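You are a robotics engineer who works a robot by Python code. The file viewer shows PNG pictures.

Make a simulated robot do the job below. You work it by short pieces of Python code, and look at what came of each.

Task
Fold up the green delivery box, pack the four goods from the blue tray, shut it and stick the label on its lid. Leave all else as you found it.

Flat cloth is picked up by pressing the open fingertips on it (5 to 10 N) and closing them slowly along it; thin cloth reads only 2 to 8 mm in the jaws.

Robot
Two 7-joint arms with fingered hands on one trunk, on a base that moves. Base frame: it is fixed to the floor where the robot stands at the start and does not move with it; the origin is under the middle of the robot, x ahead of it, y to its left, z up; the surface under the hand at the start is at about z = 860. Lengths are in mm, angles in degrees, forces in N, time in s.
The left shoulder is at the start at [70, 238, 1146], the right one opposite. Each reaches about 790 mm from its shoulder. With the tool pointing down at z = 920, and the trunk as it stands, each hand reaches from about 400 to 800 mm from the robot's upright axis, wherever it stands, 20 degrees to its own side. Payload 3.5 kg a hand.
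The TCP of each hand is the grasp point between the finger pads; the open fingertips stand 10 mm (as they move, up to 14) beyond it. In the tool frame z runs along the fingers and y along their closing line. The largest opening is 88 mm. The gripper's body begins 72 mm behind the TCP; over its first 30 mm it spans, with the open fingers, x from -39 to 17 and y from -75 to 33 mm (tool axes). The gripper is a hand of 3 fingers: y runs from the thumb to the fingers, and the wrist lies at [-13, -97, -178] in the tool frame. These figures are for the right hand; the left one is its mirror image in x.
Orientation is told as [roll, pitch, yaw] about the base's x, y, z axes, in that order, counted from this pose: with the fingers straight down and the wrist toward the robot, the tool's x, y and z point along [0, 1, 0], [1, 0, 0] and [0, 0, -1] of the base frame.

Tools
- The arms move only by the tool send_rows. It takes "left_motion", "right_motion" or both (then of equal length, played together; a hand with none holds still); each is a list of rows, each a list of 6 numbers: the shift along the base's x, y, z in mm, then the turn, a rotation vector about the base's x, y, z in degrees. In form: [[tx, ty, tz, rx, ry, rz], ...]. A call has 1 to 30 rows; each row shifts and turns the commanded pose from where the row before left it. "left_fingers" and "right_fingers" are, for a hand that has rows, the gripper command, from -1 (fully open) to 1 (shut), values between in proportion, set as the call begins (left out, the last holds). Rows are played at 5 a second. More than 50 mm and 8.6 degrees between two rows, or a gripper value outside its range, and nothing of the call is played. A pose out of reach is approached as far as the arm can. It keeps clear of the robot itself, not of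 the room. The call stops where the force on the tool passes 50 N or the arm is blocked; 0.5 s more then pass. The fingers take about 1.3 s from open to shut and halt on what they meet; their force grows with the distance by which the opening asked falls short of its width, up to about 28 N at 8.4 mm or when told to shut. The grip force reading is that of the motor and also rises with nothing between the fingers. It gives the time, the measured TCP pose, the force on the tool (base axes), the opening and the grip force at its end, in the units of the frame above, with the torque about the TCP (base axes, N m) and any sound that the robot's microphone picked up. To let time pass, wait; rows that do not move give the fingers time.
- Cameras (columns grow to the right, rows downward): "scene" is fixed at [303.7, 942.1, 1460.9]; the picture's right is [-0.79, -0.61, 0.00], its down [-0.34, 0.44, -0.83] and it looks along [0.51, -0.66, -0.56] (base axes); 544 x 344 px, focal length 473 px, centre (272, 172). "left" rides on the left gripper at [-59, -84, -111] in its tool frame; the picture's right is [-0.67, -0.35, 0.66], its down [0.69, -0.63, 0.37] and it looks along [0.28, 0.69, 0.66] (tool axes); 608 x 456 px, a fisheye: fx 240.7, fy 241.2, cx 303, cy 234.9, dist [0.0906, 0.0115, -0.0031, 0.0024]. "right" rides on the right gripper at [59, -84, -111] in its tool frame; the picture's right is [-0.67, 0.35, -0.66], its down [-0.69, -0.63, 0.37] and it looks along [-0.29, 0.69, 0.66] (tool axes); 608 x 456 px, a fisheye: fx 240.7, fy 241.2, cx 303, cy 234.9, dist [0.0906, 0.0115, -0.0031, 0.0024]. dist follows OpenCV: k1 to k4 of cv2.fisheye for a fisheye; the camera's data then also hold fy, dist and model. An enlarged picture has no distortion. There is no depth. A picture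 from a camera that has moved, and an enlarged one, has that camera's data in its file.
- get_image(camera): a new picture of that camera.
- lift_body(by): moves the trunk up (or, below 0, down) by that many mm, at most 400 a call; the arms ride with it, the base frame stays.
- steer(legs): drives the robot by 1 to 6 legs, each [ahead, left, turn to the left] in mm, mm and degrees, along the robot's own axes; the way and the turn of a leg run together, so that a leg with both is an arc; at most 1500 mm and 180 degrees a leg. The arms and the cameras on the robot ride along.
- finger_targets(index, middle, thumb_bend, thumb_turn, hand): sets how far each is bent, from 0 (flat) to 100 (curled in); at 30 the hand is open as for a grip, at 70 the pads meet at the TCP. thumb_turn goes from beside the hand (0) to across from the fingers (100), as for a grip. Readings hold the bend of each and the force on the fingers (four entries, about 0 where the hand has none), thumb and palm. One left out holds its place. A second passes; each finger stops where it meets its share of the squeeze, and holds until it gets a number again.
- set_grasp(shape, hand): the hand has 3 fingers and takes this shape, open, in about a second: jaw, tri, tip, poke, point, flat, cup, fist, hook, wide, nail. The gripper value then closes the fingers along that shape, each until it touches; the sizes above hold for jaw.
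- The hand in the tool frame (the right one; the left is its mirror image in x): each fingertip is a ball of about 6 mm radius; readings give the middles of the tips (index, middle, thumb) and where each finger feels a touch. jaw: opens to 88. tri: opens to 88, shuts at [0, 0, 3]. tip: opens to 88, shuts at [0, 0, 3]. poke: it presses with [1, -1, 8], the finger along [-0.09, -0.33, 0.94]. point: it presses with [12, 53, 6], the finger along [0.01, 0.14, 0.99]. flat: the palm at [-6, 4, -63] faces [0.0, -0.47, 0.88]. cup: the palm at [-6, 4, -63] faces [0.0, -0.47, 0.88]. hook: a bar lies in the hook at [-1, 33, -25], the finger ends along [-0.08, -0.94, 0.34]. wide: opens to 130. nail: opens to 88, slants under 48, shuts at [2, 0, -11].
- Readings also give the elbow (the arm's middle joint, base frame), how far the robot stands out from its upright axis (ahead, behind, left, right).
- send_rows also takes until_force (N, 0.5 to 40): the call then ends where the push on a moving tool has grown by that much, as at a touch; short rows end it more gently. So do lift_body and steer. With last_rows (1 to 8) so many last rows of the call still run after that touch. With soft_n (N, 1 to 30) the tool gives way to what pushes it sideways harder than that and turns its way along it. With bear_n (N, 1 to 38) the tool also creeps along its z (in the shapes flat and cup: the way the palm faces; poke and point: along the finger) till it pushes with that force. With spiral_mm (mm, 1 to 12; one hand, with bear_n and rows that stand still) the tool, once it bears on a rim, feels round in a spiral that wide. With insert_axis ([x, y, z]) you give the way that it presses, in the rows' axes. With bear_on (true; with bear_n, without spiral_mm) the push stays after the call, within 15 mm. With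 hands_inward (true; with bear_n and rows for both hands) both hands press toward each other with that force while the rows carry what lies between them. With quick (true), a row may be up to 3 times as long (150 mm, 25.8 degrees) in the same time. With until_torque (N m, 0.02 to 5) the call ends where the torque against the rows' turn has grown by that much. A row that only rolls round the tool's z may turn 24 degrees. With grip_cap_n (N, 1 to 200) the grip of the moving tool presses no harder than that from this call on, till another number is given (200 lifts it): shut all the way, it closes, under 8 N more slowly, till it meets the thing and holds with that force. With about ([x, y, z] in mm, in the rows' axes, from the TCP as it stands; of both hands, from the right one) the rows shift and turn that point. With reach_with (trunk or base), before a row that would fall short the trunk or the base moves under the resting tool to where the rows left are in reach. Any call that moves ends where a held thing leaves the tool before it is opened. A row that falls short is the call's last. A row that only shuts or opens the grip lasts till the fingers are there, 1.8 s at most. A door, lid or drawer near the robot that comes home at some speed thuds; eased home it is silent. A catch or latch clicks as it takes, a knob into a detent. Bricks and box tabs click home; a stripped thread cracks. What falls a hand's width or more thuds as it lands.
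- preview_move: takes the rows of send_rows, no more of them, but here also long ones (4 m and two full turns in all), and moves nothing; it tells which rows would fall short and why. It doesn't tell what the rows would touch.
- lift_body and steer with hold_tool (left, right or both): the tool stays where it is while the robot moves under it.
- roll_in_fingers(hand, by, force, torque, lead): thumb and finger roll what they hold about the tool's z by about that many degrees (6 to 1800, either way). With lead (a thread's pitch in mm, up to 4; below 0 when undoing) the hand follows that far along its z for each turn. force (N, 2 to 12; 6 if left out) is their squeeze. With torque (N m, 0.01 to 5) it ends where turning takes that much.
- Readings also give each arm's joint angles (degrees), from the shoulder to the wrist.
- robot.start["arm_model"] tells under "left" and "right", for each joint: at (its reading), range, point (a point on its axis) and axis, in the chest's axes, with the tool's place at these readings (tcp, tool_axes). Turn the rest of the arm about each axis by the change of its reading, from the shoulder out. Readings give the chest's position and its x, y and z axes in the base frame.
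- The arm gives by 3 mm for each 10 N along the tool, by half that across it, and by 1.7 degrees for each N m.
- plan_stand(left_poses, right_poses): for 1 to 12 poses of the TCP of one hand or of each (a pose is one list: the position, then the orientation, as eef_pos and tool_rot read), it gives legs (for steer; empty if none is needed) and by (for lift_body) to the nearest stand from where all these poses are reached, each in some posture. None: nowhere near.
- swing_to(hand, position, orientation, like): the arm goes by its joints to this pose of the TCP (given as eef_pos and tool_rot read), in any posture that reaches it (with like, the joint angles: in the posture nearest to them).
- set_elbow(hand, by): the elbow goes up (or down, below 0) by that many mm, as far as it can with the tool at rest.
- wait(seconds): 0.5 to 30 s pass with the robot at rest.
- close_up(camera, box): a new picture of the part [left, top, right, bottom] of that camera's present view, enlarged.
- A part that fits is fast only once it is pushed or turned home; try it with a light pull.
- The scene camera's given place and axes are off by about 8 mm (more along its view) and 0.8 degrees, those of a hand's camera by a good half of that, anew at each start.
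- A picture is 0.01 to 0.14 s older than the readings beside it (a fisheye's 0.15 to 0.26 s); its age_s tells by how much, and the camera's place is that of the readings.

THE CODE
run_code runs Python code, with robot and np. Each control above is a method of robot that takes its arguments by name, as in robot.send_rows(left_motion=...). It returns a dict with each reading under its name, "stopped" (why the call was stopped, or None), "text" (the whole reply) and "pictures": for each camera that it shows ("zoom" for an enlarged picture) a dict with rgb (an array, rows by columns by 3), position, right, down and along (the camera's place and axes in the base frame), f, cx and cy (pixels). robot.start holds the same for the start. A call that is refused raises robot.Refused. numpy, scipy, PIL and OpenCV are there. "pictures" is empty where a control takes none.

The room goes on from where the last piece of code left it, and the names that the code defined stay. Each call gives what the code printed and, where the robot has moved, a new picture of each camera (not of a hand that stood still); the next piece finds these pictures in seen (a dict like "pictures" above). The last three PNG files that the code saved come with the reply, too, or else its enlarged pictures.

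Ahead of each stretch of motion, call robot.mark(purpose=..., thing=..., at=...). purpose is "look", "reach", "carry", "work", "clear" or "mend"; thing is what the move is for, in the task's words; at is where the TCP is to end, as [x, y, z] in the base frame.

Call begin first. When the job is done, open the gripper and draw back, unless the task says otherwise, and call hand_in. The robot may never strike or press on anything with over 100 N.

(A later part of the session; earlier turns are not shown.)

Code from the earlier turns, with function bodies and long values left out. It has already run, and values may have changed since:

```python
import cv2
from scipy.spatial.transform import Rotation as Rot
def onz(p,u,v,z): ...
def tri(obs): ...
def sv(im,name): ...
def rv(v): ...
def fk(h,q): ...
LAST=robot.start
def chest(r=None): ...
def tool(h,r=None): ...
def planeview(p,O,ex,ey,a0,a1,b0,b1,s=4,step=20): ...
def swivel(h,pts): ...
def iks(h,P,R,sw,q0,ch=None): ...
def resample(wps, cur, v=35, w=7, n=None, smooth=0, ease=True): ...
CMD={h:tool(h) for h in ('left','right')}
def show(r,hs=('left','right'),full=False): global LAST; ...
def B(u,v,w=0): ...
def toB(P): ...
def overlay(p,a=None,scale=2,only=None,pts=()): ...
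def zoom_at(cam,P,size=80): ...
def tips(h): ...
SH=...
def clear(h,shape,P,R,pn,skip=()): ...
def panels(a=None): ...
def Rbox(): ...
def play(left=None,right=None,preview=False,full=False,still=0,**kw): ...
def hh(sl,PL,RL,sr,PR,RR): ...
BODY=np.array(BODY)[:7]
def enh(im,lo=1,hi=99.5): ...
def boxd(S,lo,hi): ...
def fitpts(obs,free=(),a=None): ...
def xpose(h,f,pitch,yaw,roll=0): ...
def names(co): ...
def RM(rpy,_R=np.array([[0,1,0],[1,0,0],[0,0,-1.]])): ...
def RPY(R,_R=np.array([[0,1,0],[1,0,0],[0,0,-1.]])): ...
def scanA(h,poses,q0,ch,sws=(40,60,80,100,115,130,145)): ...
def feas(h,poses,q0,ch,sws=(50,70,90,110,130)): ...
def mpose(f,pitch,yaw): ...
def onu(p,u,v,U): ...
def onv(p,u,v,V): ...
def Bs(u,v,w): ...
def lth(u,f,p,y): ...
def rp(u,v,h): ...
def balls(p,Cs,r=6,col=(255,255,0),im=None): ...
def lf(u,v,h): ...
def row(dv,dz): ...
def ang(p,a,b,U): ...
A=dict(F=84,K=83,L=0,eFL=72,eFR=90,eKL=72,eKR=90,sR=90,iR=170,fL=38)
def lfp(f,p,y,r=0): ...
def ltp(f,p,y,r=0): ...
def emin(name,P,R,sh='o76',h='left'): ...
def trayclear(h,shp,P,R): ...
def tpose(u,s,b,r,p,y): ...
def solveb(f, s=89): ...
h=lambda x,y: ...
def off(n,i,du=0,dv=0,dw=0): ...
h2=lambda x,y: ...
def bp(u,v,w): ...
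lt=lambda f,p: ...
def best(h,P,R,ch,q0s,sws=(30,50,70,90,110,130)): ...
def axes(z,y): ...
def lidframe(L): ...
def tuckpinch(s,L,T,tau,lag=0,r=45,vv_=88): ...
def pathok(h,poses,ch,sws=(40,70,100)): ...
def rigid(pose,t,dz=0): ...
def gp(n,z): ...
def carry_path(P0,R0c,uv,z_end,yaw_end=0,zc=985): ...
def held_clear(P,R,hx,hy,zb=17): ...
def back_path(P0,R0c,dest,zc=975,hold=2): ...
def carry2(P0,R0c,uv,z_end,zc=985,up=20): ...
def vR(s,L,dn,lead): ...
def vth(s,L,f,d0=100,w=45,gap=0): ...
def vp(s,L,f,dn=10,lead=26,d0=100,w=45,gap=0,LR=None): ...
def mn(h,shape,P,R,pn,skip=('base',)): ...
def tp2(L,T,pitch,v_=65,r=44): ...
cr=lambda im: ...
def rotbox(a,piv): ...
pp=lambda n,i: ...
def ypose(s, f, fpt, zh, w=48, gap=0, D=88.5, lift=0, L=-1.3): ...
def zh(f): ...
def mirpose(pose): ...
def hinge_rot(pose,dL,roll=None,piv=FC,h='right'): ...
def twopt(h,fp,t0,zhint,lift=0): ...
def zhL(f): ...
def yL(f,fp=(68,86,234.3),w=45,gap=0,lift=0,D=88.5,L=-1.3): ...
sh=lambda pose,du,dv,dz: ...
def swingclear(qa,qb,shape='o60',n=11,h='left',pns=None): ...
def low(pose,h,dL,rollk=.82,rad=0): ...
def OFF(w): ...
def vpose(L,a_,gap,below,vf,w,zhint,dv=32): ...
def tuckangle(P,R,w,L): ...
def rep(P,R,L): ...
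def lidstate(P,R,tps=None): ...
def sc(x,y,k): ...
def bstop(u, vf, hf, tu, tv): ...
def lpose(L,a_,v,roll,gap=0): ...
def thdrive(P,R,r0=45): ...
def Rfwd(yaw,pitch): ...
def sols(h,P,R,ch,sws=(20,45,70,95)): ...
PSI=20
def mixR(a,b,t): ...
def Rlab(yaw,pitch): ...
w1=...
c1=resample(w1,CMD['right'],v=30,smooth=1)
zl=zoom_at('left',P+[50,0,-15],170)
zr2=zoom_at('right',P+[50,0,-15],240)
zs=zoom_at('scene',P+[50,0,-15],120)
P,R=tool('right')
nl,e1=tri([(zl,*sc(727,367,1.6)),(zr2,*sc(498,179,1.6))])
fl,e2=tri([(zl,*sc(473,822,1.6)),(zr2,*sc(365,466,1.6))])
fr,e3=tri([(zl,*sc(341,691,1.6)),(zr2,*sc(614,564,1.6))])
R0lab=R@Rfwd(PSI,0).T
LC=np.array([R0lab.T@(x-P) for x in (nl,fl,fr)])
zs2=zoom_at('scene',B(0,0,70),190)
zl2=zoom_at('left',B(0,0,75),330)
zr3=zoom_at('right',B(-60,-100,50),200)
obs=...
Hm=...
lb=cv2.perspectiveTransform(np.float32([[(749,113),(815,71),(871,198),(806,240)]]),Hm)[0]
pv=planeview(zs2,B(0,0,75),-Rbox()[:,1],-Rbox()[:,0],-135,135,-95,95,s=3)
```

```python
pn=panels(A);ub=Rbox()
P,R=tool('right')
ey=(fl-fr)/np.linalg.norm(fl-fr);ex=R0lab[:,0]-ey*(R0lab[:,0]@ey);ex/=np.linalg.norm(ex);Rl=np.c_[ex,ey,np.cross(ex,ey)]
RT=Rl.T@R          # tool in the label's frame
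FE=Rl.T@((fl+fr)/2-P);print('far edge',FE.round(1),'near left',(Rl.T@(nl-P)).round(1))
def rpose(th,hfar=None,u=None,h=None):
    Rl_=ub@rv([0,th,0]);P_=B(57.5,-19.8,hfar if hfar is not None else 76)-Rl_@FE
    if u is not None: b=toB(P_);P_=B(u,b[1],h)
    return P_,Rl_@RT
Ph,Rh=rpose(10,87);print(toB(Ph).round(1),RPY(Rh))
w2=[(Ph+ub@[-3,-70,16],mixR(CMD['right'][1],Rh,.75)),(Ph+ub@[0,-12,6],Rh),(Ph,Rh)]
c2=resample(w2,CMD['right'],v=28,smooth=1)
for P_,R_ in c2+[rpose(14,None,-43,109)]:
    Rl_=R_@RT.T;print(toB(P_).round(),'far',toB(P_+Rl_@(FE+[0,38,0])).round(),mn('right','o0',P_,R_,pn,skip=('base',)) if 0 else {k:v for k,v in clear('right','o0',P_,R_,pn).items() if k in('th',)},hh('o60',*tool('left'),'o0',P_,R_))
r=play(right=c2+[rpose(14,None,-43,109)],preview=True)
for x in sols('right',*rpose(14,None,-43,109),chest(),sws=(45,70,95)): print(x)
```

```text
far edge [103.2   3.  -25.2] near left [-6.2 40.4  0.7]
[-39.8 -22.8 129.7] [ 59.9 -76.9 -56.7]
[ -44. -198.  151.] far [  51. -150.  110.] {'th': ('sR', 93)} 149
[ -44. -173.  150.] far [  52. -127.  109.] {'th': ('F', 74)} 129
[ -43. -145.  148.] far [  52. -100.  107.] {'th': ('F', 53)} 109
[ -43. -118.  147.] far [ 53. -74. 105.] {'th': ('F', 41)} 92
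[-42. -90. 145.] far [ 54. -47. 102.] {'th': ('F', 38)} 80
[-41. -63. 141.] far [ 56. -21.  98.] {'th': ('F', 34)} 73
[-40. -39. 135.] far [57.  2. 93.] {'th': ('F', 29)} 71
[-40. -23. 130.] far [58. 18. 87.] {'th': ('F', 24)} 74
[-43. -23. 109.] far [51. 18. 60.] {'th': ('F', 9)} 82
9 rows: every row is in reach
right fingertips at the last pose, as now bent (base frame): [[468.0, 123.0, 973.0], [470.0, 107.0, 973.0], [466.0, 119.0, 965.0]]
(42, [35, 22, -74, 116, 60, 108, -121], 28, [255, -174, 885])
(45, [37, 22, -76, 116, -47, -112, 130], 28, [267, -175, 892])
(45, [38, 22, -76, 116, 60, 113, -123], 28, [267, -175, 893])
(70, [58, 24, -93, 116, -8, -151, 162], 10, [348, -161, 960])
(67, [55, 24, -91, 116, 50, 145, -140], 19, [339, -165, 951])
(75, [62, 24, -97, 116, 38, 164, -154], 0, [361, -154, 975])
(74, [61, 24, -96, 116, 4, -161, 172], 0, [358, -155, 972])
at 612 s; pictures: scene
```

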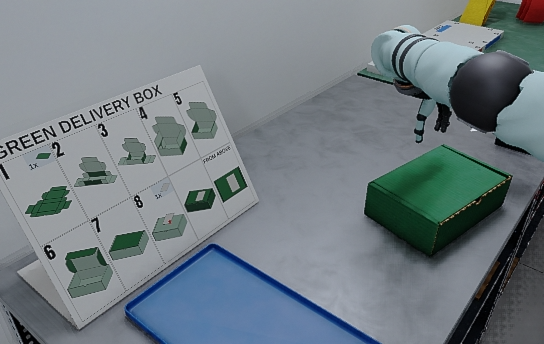

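```python
q0=np.array(LAST['right_joint angles']);print(swivel('right',fk('right',q0)[2]@chest()[1].T+chest()[0]))
for sw in (50,60,70,80,95):
    q=q0.copy();out=[]
    for i,(P_,R_) in enumerate(c2+[rpose(14,None,-43,109)]):
        q,err,pts=iks('right',P_,R_,sw,q)
        E=pts[3];W=pts[5];S=np.array([np.r_[E+(W-E)*t,55 if t==0 else 45] for t in np.linspace(0,1,8)])
        if i>=2: out.append((E.round().astype(int).tolist(),round(q[5]),round(float(boxd(S,[378,-356,860],[499,-236,936]).min()))))
    print(sw,out)
```

```text
100.14633664113214
50 [([164, -304, 917], 82, 138), ([208, -280, 913], 94, 115), ([242, -250, 910], 103, 81), ([265, -220, 908], 109, 59), ([280, -193, 906], 114, 52), ([286, -177, 905], 115, 54), ([285, -175, 904], 119, 56)]
60 [([204, -314, 942], 95, 114), ([248, -284, 939], 107, 75), ([280, -251, 937], 117, 43), ([301, -219, 935], 123, 24), ([314, -190, 934], 128, 23), ([319, -174, 933], 129, 30), ([318, -171, 931], 133, 33)]
70 [([245, -316, 969], 109, 82), ([287, -281, 968], 122, 41), ([316, -244, 966], 132, 14), ([334, -211, 965], 139, 3), ([345, -182, 964], 145, 14), ([349, -165, 962], 146, 26), ([348, -161, 960], 151, 29)]
80 [([284, -309, 997], 124, 57), ([322, -269, 997], 138, 28), ([348, -231, 997], 151, 13), ([363, -196, 997], 162, 19), ([366, -171, 989], 164, 30), ([368, -155, 986], 164, 40), ([360, -154, 974], 164, 37)]
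95 [([336, -284, 1039], 152, 56), ([356, -249, 1029], 164, 41), ([361, -222, 1011], 164, 23), ([365, -195, 999], 164, 21), ([366, -171, 989], 164, 30), ([368, -155, 986], 164, 41), ([360, -154, 974], 164, 37)]
at 612 s; pictures: none, as the robot has not moved
```

```python
w2=[(Ph+ub@[-32,-100,32],mixR(CMD['right'][1],Rh,.4)),(Ph+ub@[-28,-8,28],mixR(CMD['right'][1],Rh,.8)),(Ph,Rh)]
c2=resample(w2,CMD['right'],v=28,smooth=1)
worst=99
for sw in (60,70,80,95):
    q=q0.copy();out=[]
    for i,(P_,R_) in enumerate(c2):
        q,err,pts=iks('right',P_,R_,sw,q)
        E=pts[3];W=pts[5];S=np.array([np.r_[E+(W-E)*t,55 if t==0 else 45] for t in np.linspace(0,1,8)])
        out.append(round(float(boxd(S,[378,-356,860],[499,-236,936]).min())))
    print(sw,out);worst=min(worst,min(out))
r=play(right=c2,preview=True)
if worst>=20 and 'every row is in reach' in r['text']:
    robot.mark(purpose='carry',thing='label',at=B(-43,-23,109).round().tolist())
    r=play(right=c2,full=True)
    P,R=tool('right');print(toB(P).round(1),np.degrees(Rot.from_matrix(R@Rh.T).as_rotvec()).round(1))
    zl=zoom_at('left',B(10,-20,90),250);sv(overlay(zl,None,1.6,pts=[B(57.5,18.2,75.7),B(57.5,-57.8,75.7)]),'a.png')
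    zr2=zoom_at('right',P+[50,0,-15],240);sv(enh(overlay(zr2,None,1.6)),'b.png')
    zs=zoom_at('scene',B(10,-20,85),120);sv(overlay(zs,None,2,pts=[B(57.5,18.2,75.7),B(57.5,-57.8,75.7)]),'c.png')
```

```text
60 [147, 147, 127, 85, 50, 26, 16, 22, 28, 30]
70 [139, 129, 95, 51, 21, 4, 8, 20, 26, 26]
80 [128, 111, 67, 35, 20, 20, 25, 35, 39, 40]
95 [108, 87, 61, 45, 28, 20, 25, 35, 39, 41]
10 rows: every row is in reach
right fingertips at the last pose, as now bent (base frame): [[471.0, 122.0, 994.0], [473.0, 106.0, 994.0], [470.0, 118.0, 986.0]]
at 612 s; pictures: scene
```

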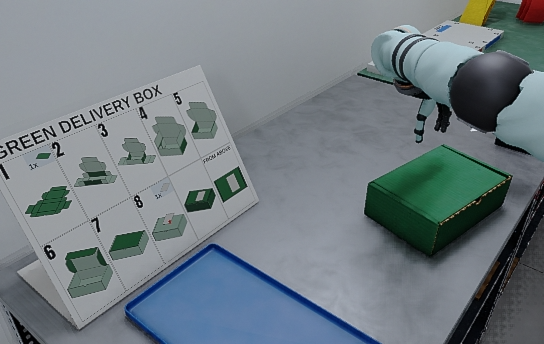

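```python
S_=(fk('right',q0)[2]@chest()[1].T+chest()[0]);print(np.linalg.norm(S_[3]-S_[1]),np.linalg.norm(S_[1]-[379,-244,934]),np.linalg.norm(S_[1]-[387,-238,934.5]))
w2=[(Ph+ub@[-3,-70,16],mixR(CMD['right'][1],Rh,.6)),(Ph+ub@[0,-12,6],mixR(CMD['right'][1],Rh,.95)),(Ph,Rh)]
c2=resample(w2,CMD['right'],v=26,smooth=1)
robot.mark(purpose='carry',thing='label',at=B(-43,-23,109).round().tolist())
r=play(right=c2,full=True)
P,R=tool('right');print(toB(P).round(1),np.degrees(Rot.from_matrix(R@Rh.T).as_rotvec()).round(1))
zl=zoom_at('left',B(10,-20,90),250);sv(overlay(zl,None,1.6,pts=[B(57.5,18.2,75.7),B(57.5,-57.8,75.7)]),'a.png')
zr2=zoom_at('right',P+[50,0,-15],240);sv(enh(overlay(zr2,None,1.6)),'b.png')
zs=zoom_at('scene',B(10,-20,85),120);sv(overlay(zs,None,2,pts=[B(57.5,18.2,75.7),B(57.5,-57.8,75.7)]),'c.png')
```

```text
302.4843151131642 366.29101146573987 369.7634053018831
t 614.0 stopped None
  right [469.7, 115.4, 989.5] [58.0, -76.8, -54.9] F [0.4, 0.7, 0.9] w 0.4 gf 12.2 ff [8.3, 2.8, 0.0, 0.0, 10.9, 0.1] touch [[4.7, -1.1, 2.9], [-9.4, 0.9, 1.8], [1.3, -1.8, 2.5]]
     q [38.5, 23.0, -75.3, 116.9, 58.3, 110.9, -123.3] elbow [271.9, -175.7, 895.9] wide bend [70.0, 70.0, 70.0, 100.0] tips [[5.2, 3.1, 4.2], [-8.7, 4.8, 1.1], [0.6, -4.2, 1.9]]
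   ['stops so far: 2, the hardest at 53 N']
   base [45.0, 130.7, 0.3] chest [60.3, 133.1, 1148.2] [-224.0, 230.0]
[-38.7 -23.  126.2] [-0.1  0.4 -0. ]
at 614 s; pictures: scene, right, a.png, b.png, c.png
```

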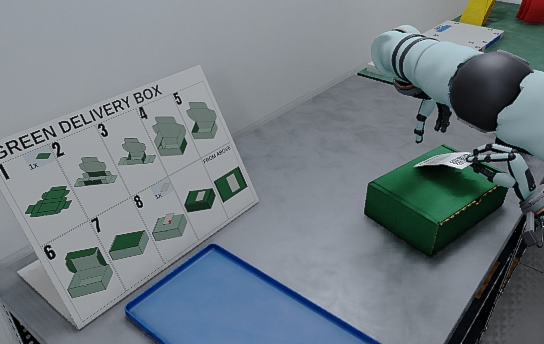

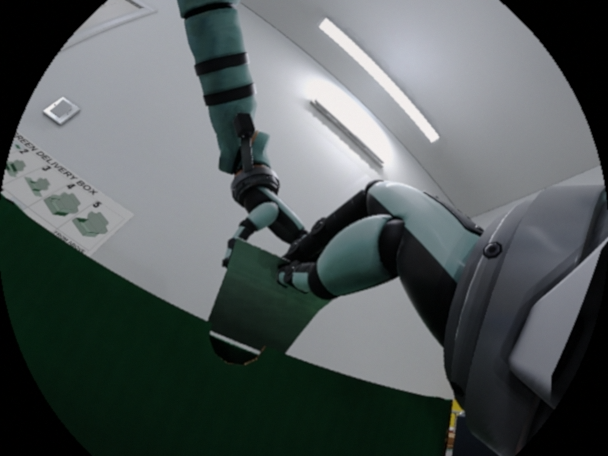

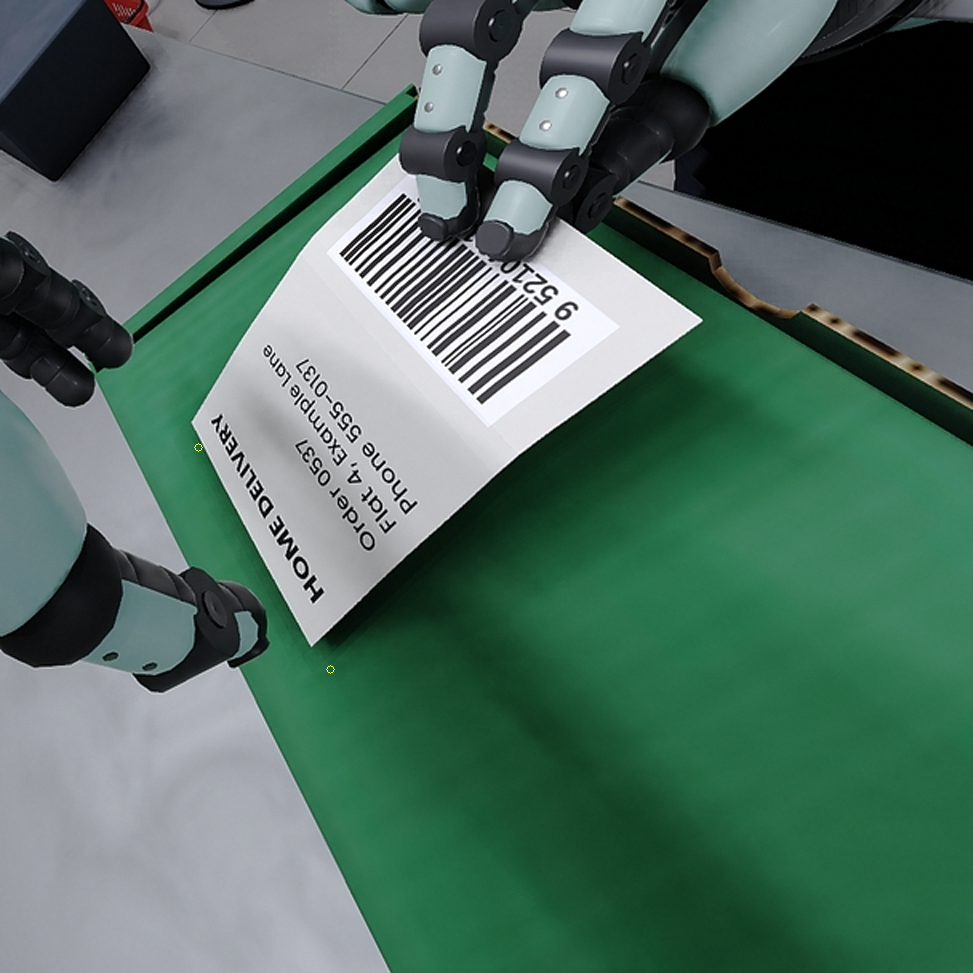

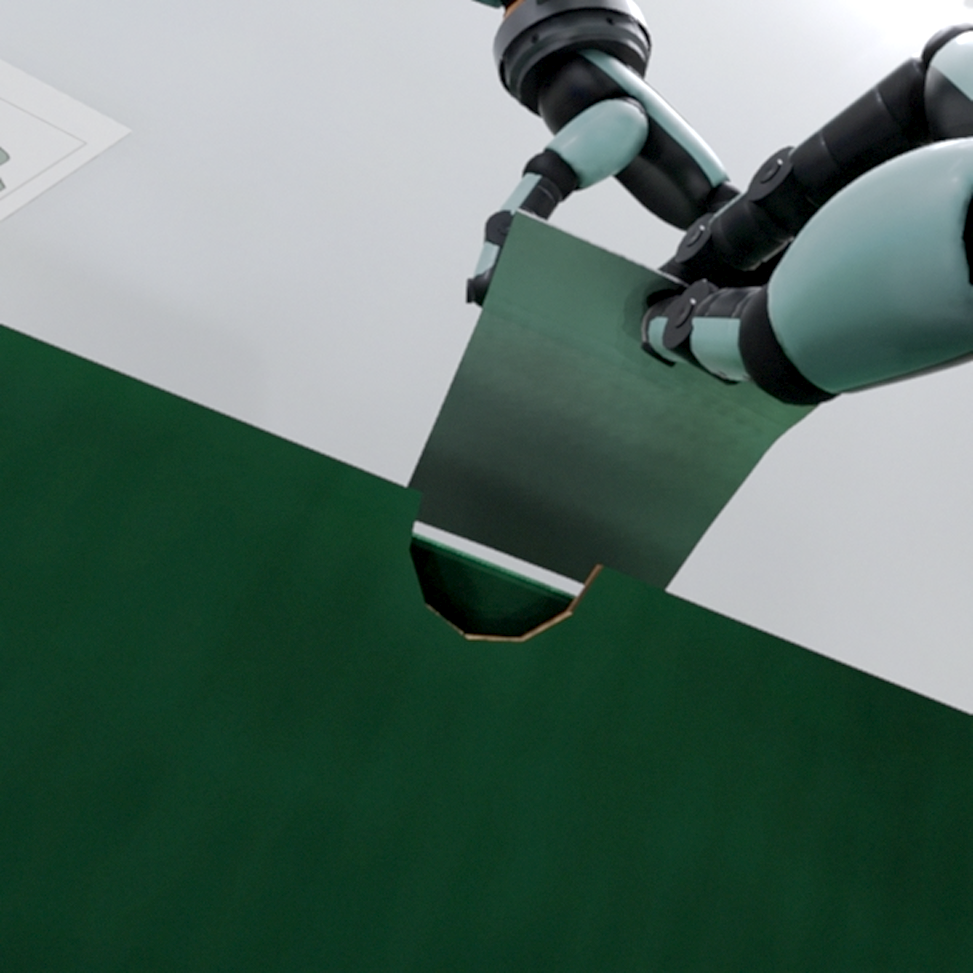

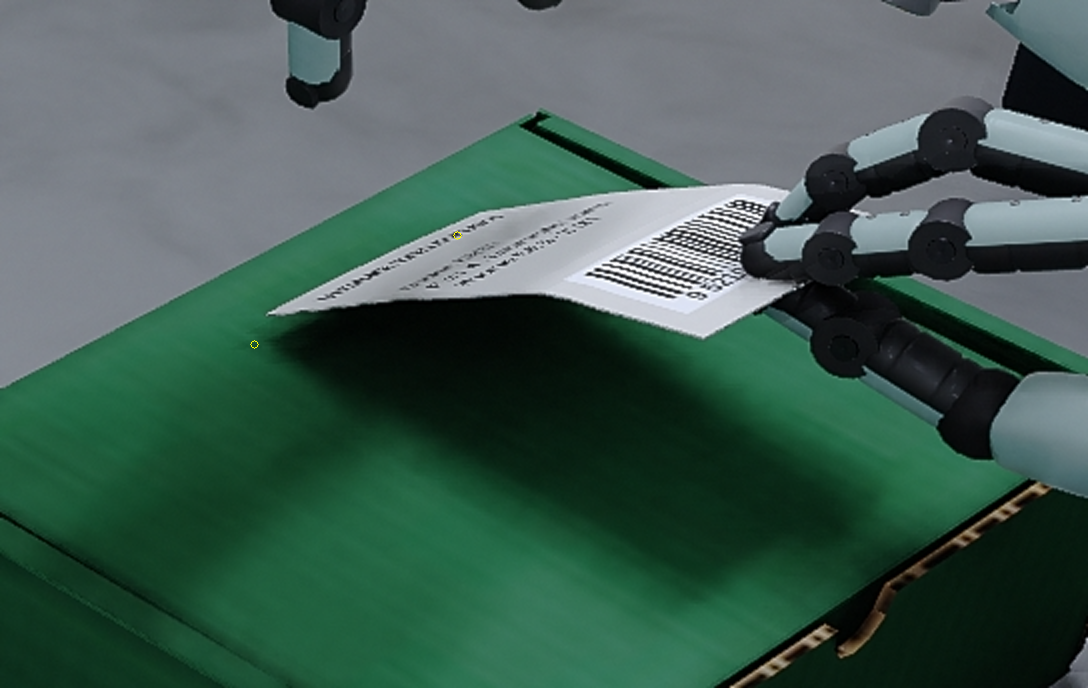

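```python
fl,e1=tri([(zl,*sc(312,645,1.6)),(zs,*sc(267,314,2))]);fr,e2=tri([(zl,*sc(192,423,1.6)),(zs,*sc(482,212,2))]);nl,e3=tri([(zl,*sc(703,321,1.6)),(zs,*sc(703,338,2)),(zr2,*sc(517,210,1.6))])
print(toB(fl).round(1),toB(fr).round(1),toB(nl).round(1),e1,e2,e3)
print('hinge1',toB(tri([(zl,*sc(523,455,1.6)),(zs,*sc(548,294,2))])[0]).round(1))
print('box corner',toB(tri([(zl,*sc(415,86,1.6)),(zs2,*sc(960,317,2))])[0]).round(1),toB(onz(zs,*sc(541,109,2),938.5)).round(1),toB(onz(zl,*sc(415,86,1.6),938.5)).round(1))
print('notch',toB(tri([(zl,*sc(808,309,1.6)),(zs,*sc(833,630,2)),(zr2,*sc(421,492,1.6))])[0]).round(1),toB(tri([(zl,*sc(716,252,1.6)),(zs,*sc(888,584,2)),(zr2,*sc(600,567,1.6))])[0]).round(1))
```

```text
[57.9 12.9 81.4] [ 54.2 -61.9  82.4] [-43.4  17.1 128.6] [1.0552642412789006, 1.0552642412790028] [0.8090407645323121, 0.8090407645320543] [1.3762228808304853, 1.1279625504395498, 0.8372979398099994]
hinge1 [ -7.6  16.5 121.4]
box corner [ -81.  -122.5   76.4] [  81.2 -125.6   75.2] [ -81.3 -123.1   75.2]
notch [-82.    9.   73.4] [-81.7 -13.3  73.9]
at 614 s; pictures: none, as the robot has not moved
```

```python
Pc_,Rc_=CMD['right'];Rz=rv([0,0,2.6]);vax=ub[:,1]
wr=[(Pc_+ub@[1.2,-.4,-1.5],Rz@Rc_),(Pc_+ub@[1.5,-.5,-4],Rz@Rc_),(Pc_+ub@[1.4,-.5,-7],Rz@Rc_),(Pc_+ub@[0,-.5,-10.5],rv(vax*1.5)@Rz@Rc_),(Pc_+ub@[-1.8,-.5,-14],rv(vax*3)@Rz@Rc_),(Pc_+ub@[-3.2,-.5,-16.5],rv(vax*4)@Rz@Rc_)]
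Rlp=ub@rv([0,8,0])@np.c_[[1,0,0],[0,-1,0],[0,0,-1]].astype(float)
wl=resample([(B(46,-20.5,101),Rlp)],CMD['left'],n=6)
print([hh('o40',*a_,'o0',*b_) for a_,b_ in zip(wl,wr)],hh('o40',B(46,-20.5,84),Rlp,'o0',*wr[-1]))
robot.mark(purpose='carry',thing='label',at=wr[-1][0].round().tolist())
r=play(left=wl,right=wr,left_fingers=1-2*38/130,full=True)
print(toB(tool('right')[0]).round(1),[toB(x).round(1) for x in tips('left')])
zl=zoom_at('left',B(20,-20,85),280);sv(overlay(zl,None,1.6,pts=[B(57.5,17.2,75.7),B(57.5,-58.8,75.7)]),'a.png')
zs=zoom_at('scene',B(10,-20,85),120);sv(overlay(zs,None,2,pts=[B(57.5,17.2,75.7),B(57.5,-58.8,75.7)]),'c.png')
```

```text
[69, 66, 65, 66, 67, 68] 69
t 615.5 stopped None
  left [553.0, 98.8, 962.4] [-8.1, 0.1, -103.4] F [-0.6, -0.9, -1.3] w 38.0 gf 0.2 ff [0.0, 0.0, 0.0, 0.0, 0.0, 0.0] touch None
     q [106.6, 31.2, -99.3, 66.6, -49.9, 70.2, 95.9] elbow [416.3, 385.1, 1210.5] wide bend [53.0, 53.0, 53.0, 100.0] tips [[-5.0, 24.8, 3.5], [9.3, 24.8, 3.3], [-0.2, -26.6, 2.3]]
  right [463.4, 115.6, 975.3] [49.8, -73.5, -44.1] F [0.4, 0.5, -0.3] w 0.4 gf 11.7 ff [9.5, 2.0, 0.1, 0.1, 10.9, 0.0] touch [[2.6, -0.1, 3.2], [-9.0, 0.8, 2.0], [-0.5, -0.4, 3.2]]
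     q [37.9, 24.5, -76.8, 118.9, 61.6, 110.8, -121.1] elbow [268.6, -183.8, 899.0] wide bend [69.0, 71.0, 70.0, 100.0] tips [[2.1, 3.5, 4.3], [-8.7, 4.8, 1.1], [-0.5, -3.6, 2.3]]
   ['stops so far: 2, the hardest at 53 N']
   base [45.0, 130.7, 0.3] chest [60.4, 132.9, 1148.2] [-224.0, 230.0]
[-44.9 -24.3 112. ] [array([ 40.7, -44.8,  96.3]), array([ 54.9, -44.8,  94.5]), array([45.7,  6.6, 96.9])]
at 616 s; pictures: scene, right, left, a.png, c.png
```

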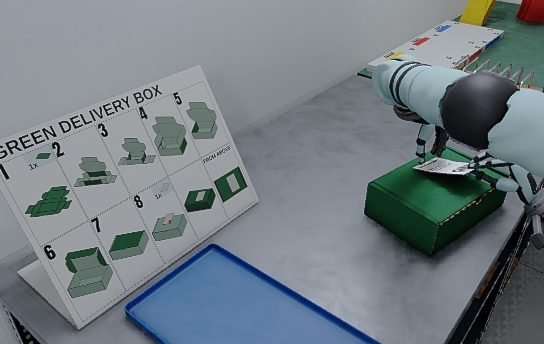

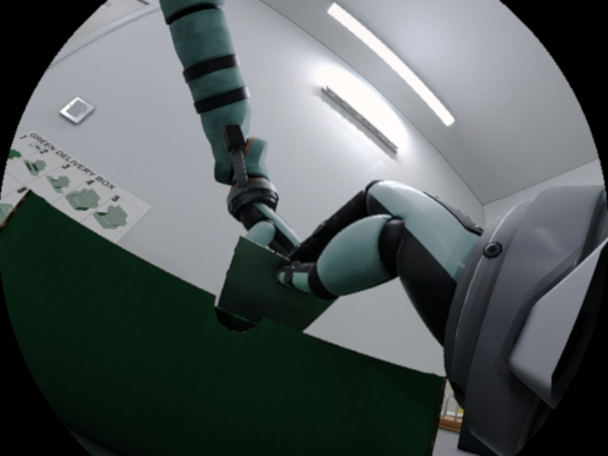

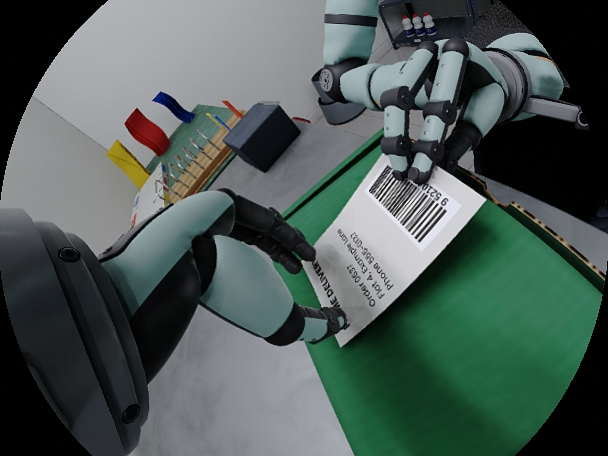

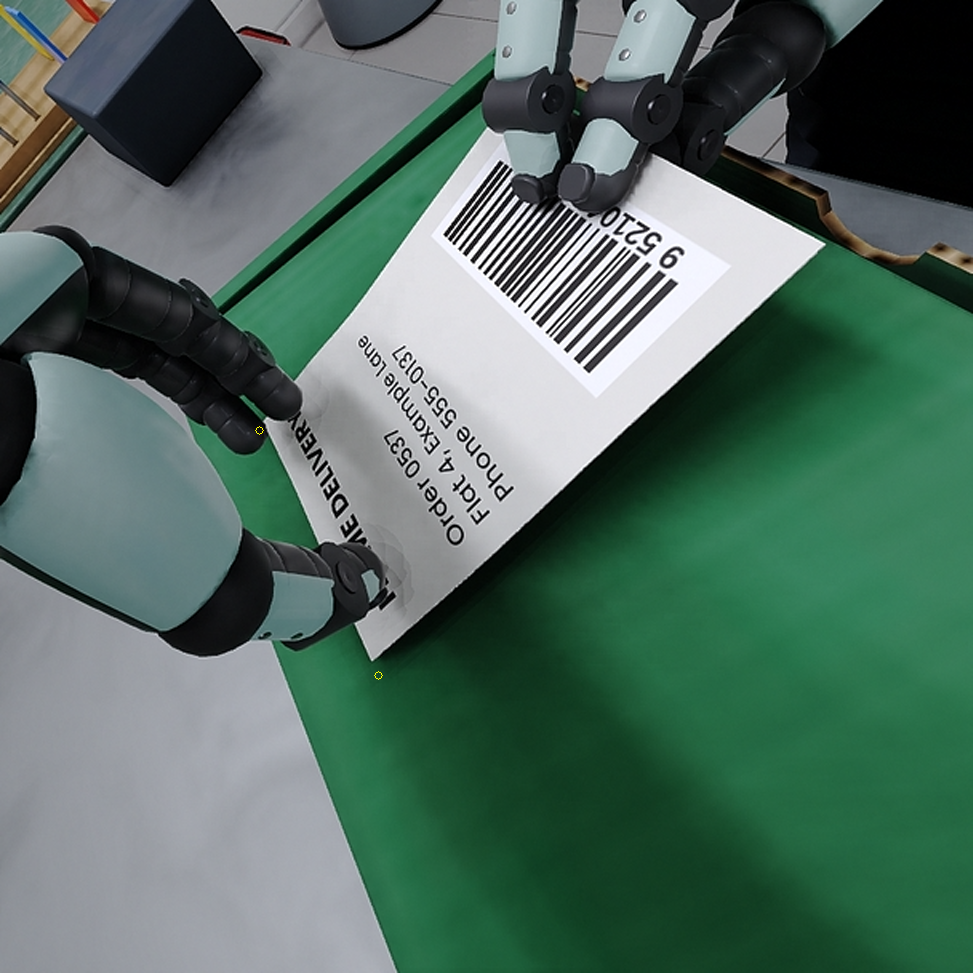

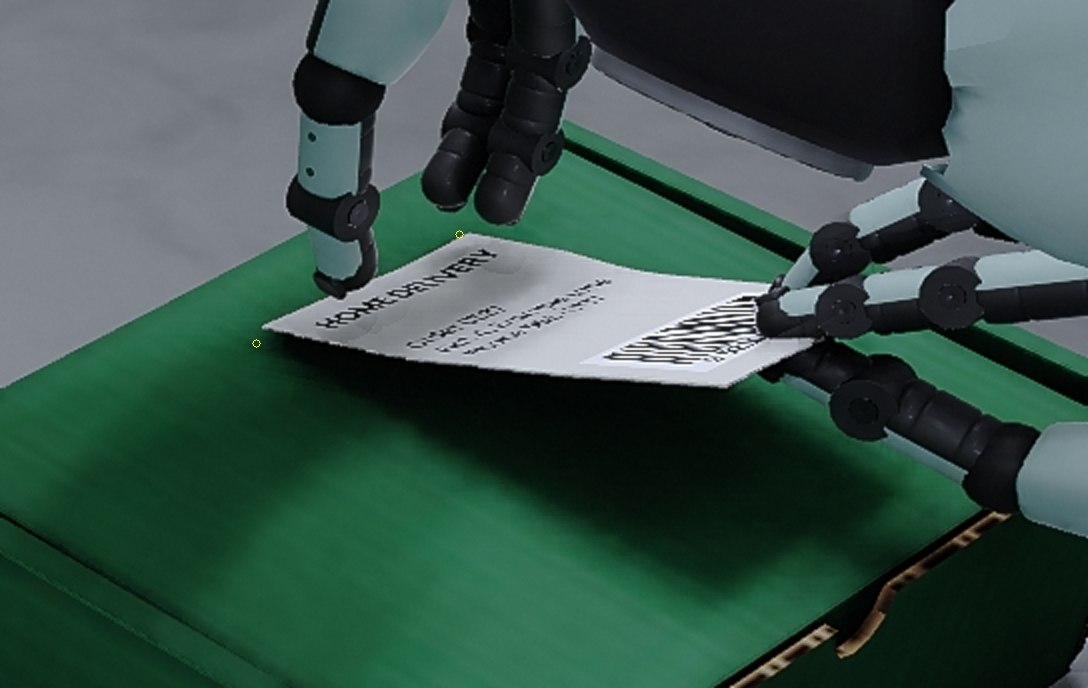

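```python
fl=toB(tri([(zl,*sc(372,660,1.6)),(zs,*sc(262,328,2))])[0]);nl=toB(tri([(zl,*sc(824,243,1.6)),(zs,*sc(726,387,2))])[0]);fr=toB(onz(zs,*sc(469,234,2),863.3+76.2))
print(fl.round(1),fr.round(1),nl.round(1),np.degrees(np.arctan2(fl[1]-nl[1],fl[0]-nl[0])))
if abs(fl[0]-57.5)<3.5 and abs(fl[1]-17.2)<3.5:
    K=CMD['left'];ws=[(K[0]+ub@[-1.5*min(k/8,1),0,-k],K[1]) for k in (4,8,11,14,16,18,20,22)]
    robot.mark(purpose='work',thing='label',at=(K[0]+[0,0,-17]).round().tolist())
    r=play(left=ws,until_force=7,full=True);show(r,('right',))
    print([toB(x).round(1) for x in tips('left')])
    zl=zoom_at('left',B(20,-20,85),280);sv(overlay(zl,None,1.6,pts=[B(57.5,17.2,75.7),B(57.5,-58.8,75.7)]),'a.png')
    zs=zoom_at('scene',B(10,-20,85),120);sv(overlay(zs,None,2,pts=[B(57.5,17.2,75.7),B(57.5,-58.8,75.7)]),'c.png')
```

```text
[57.3 15.  78.6] [ 55.9 -59.9  76.2] [-48.6  15.4 119. ] -0.21238901000718677
t 617.5 stopped stopped in row 7 (left hand): the force on the tool changed by as much as was asked; the commanded pose now lies on the row's line, as far along as the tool got
  left [550.0, 100.1, 948.9] [-8.0, 0.1, -103.4] F [-0.5, -0.2, 2.9] w 38.3 gf 0.1 ff [0.0, 1.6, 0.0, 0.0, 0.7, 0.0] touch [None, [12.2, 23.7, 10.0], [-2.8, -29.2, 10.0]]
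     q [105.2, 30.9, -99.5, 67.2, -50.0, 68.4, 96.1] elbow [418.4, 385.5, 1205.0] wide bend [53.0, 53.0, 52.0, 100.0] tips [[-5.0, 24.8, 3.5], [9.3, 24.8, 3.3], [-0.2, -26.6, 2.3]]
   ['stops so far: 2, the hardest at 53 N']
   base [45.0, 130.7, 0.3] chest [60.1, 132.9, 1148.2] [-224.0, 231.0]
t 617.5 stopped stopped in row 7 (left hand): the force on the tool changed by as much as was asked; the commanded pose now lies on the row's line, as far along as the tool got
  right [463.4, 115.6, 975.1] [49.8, -73.5, -44.1] F [0.3, -0.6, -0.5] w 0.4 gf 11.7 ff [8.7, 2.1, 0.0, 0.0, 10.9, 0.0] touch [[2.8, -0.9, 2.9], [-9.4, 0.2, 2.1], [-0.2, 0.0, 2.6]]
   ['stops so far: 2, the hardest at 53 N']
[array([ 37.5, -44.2,  82.8]), array([ 51.6, -44.2,  81. ]), array([42.5,  7.2, 83.4])]
at 617 s; pictures: scene, left, a.png, c.png
```

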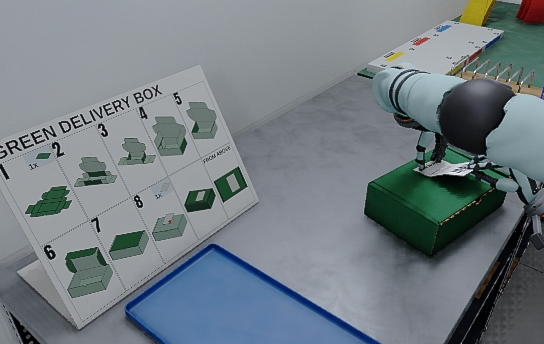

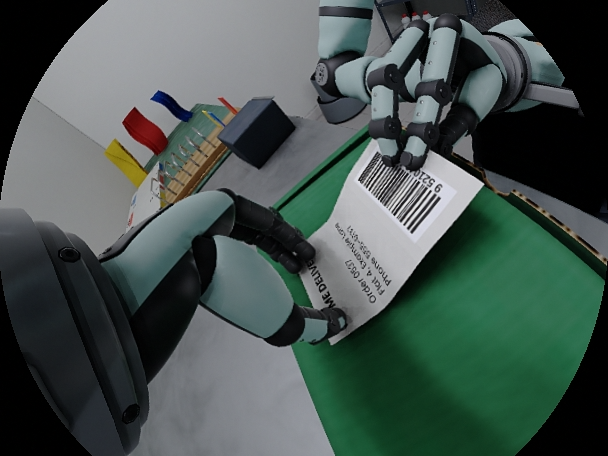

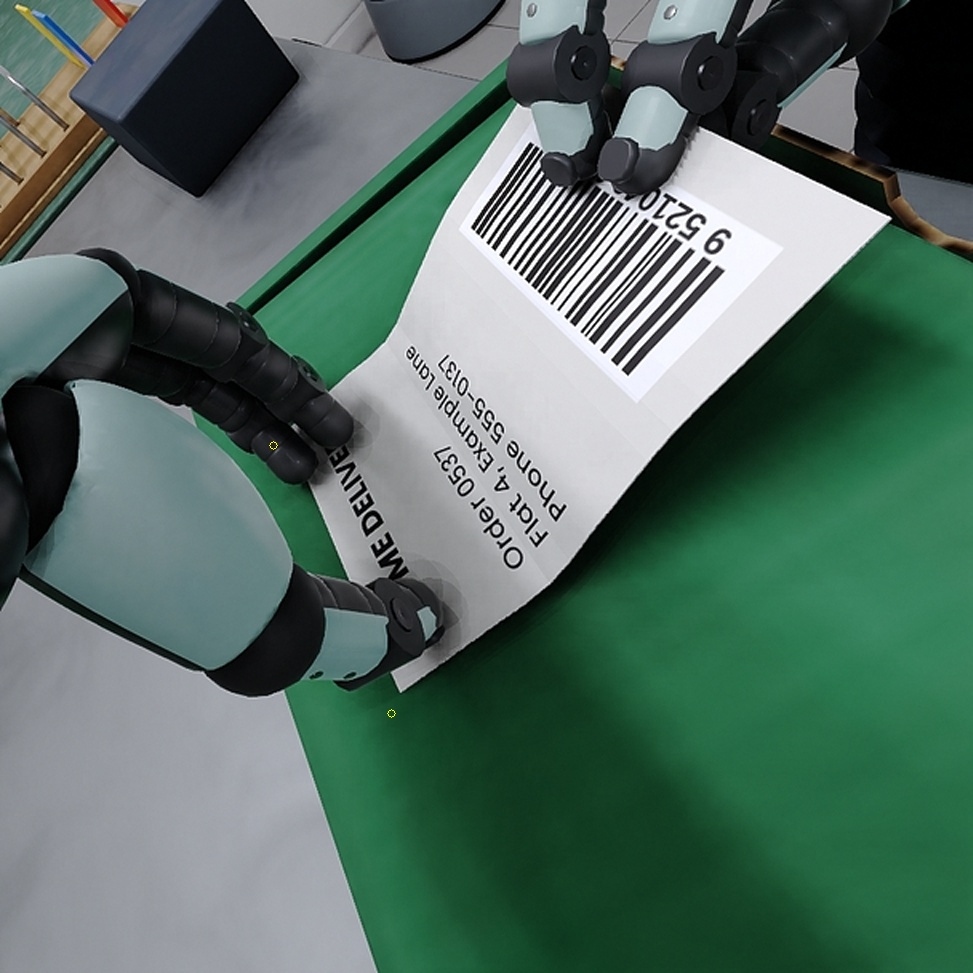

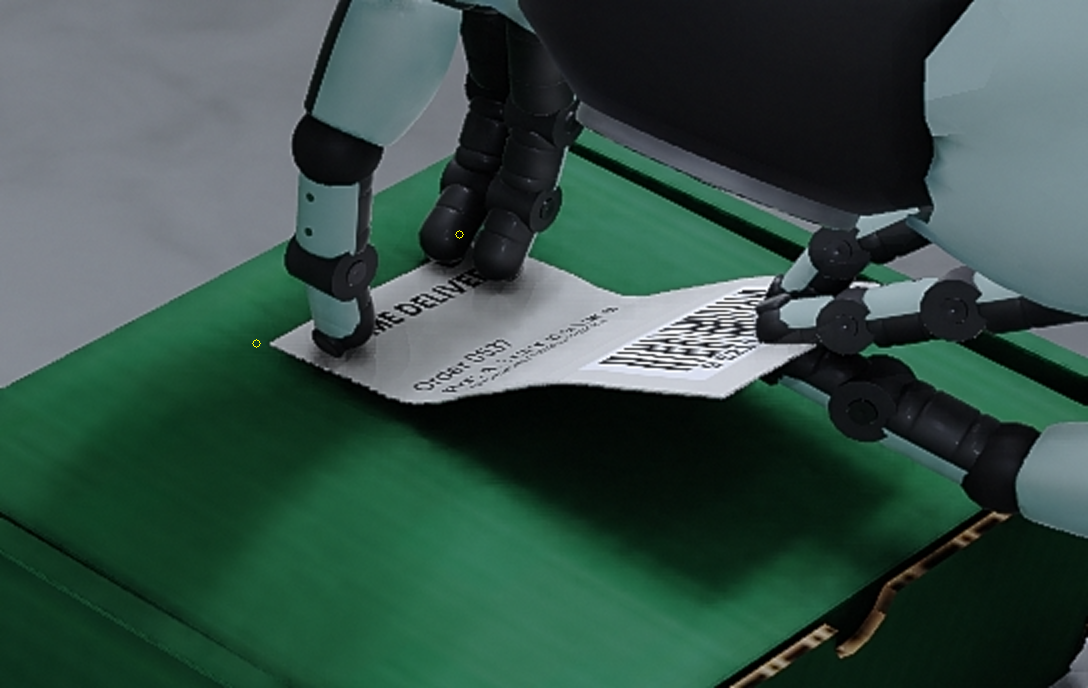

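```python
Pc_,Rc_=CMD['right'];zb_=Rc_[:,2]
wr=[(Pc_,Rc_)]*3+[(Pc_-zb_*d,Rc_) for d in (5,13,23)]
away=resample([(Pc_-zb_*36+[0,-10,6],Rc_),(np.array([415,20,1020.]),Rc_)],wr[-1],v=25,smooth=1)
wr+=away
K=CMD['left'];wl=[(K[0]+[0,0,-1],K[1]),(K[0]+[0,0,-2],K[1])]
print([clear('right','o20',*x,pn)['th'] for x in wr])
r=play(right=wr,preview=True)
if 'every row is in reach' in r['text']:
    robot.mark(purpose='clear',thing='label',at=wr[-1][0].round().tolist())
    r=play(left=wl,right=wr,right_fingers=1-2*14/130,full=True)
    zl=zoom_at('left',B(0,-20,75),280);sv(overlay(zl,None,1.6,pts=[B(57.5,17.2,75.7),B(57.5,-58.8,75.7),B(-57.5,17.2,73.3),B(-57.5,-58.8,73.3)]),'a.png')
    zs=zoom_at('scene',B(10,-20,85),120);sv(overlay(zs,None,2,pts=[B(57.5,17.2,75.7),B(57.5,-58.8,75.7),B(-57.5,17.2,73.3),B(-57.5,-58.8,73.3)]),'c.png')
```

```text
[('F', 5), ('F', 5), ('F', 5), ('F', 7), ('F', 9), ('F', 12), ('F', 18), ('F', 26), ('F', 33), ('F', 41), ('F', 47), ('F', 52)]
12 rows: every row is in reach
right fingertips at the last pose, as now bent (base frame): [[417.0, 22.0, 1020.0], [418.0, 10.0, 1020.0], [415.0, 20.0, 1014.0]]
t 620.2 stopped None
  left [551.5, 99.1, 948.8] [-7.9, -0.1, -103.4] F [1.1, 1.5, 5.1] w 38.0 gf 0.0 ff [0.0, 5.5, 0.1, 0.0, 0.0, 0.0] touch [None, [13.1, 23.7, 9.3], None]
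     q [105.0, 30.8, -99.4, 66.9, -49.9, 68.3, 95.9] elbow [414.2, 386.9, 1202.0] wide bend [53.0, 53.0, 52.0, 100.0] tips [[-5.0, 24.8, 3.5], [8.9, 24.1, 3.8], [-0.2, -26.6, 2.3]]
  right [412.1, 18.8, 1018.8] [49.7, -73.4, -44.0] F [0.6, -0.3, -0.7] w 13.0 gf 0.1 ff [0.0, 0.0, 0.0, 0.1, 1.0, 0.0] touch [None, None, [0.7, -8.3, 3.6]]
     q [29.5, 43.2, -75.9, 142.7, 58.6, 109.7, -124.4] elbow [223.6, -280.1, 921.5] wide bend [64.0, 64.0, 64.0, 100.0] tips [[5.0, 13.2, 3.7], [-8.5, 12.0, 2.8], [-0.4, -12.7, 3.2]]
   ['stops so far: 2, the hardest at 53 N']
   base [45.0, 130.7, 0.3] chest [62.3, 132.3, 1147.4] [-224.0, 231.0]
at 621 s; pictures: scene, right, a.png, c.png
```

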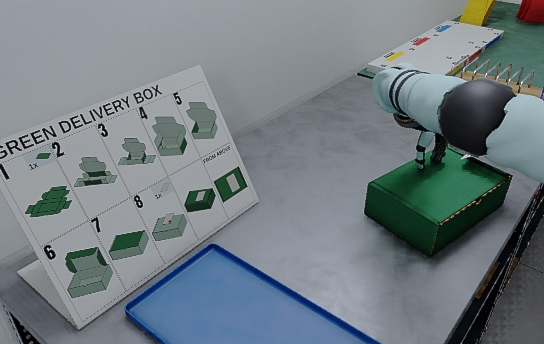

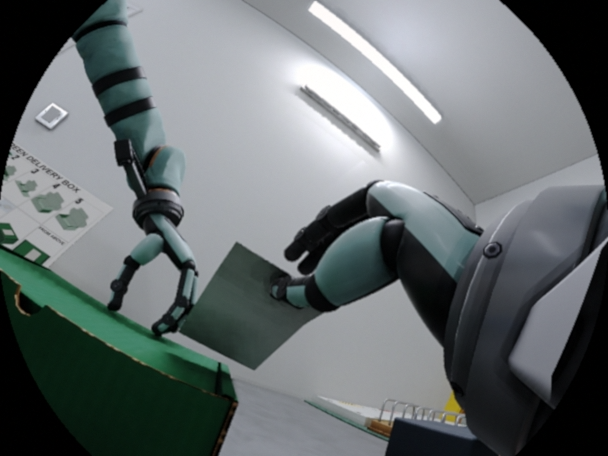

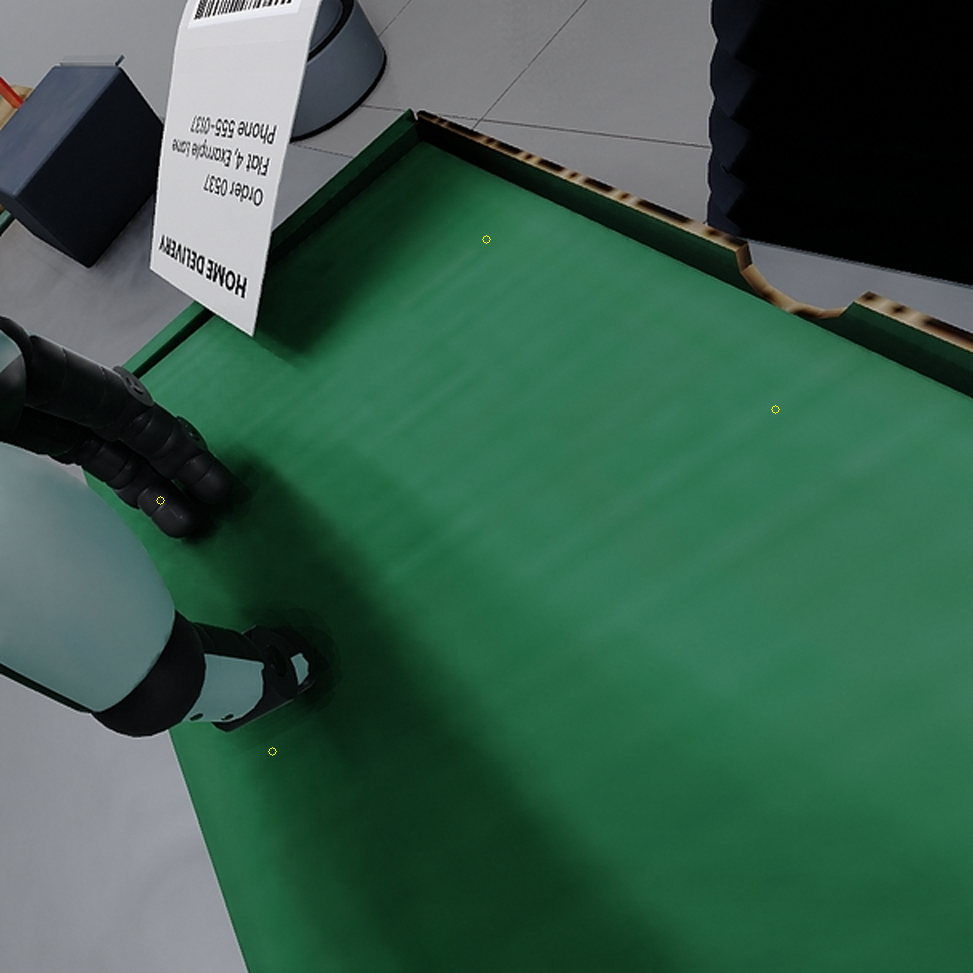

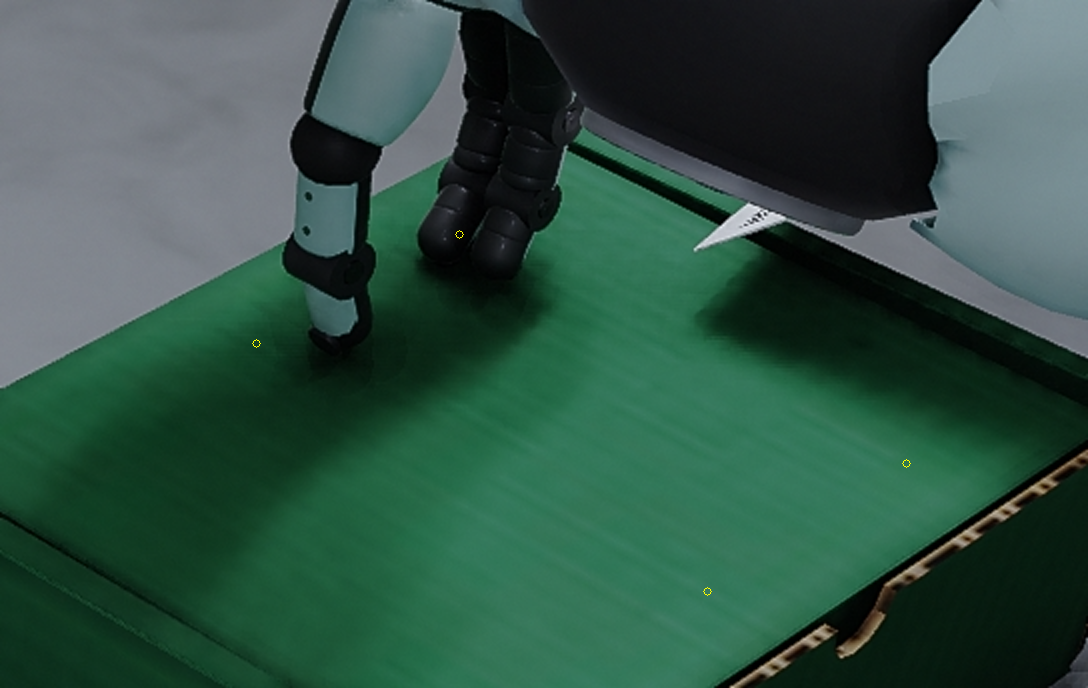

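```python
P,R=tool('right')
zl=zoom_at('left',P+[40,0,-25],170);sv(overlay(zl,None,1.6,pts=tips('right')),'a.png')
zr2=zoom_at('right',P+[50,0,-25],240);sv(enh(overlay(zr2,None,1.6)),'b.png')
print(tips('right').round(1))
```

```text
[[ 418.    21.5 1031.9]
 [ 417.9    8.5 1027.9]
 [ 412.6   21.3 1006. ]]
at 621 s; pictures: a.png, b.png
```

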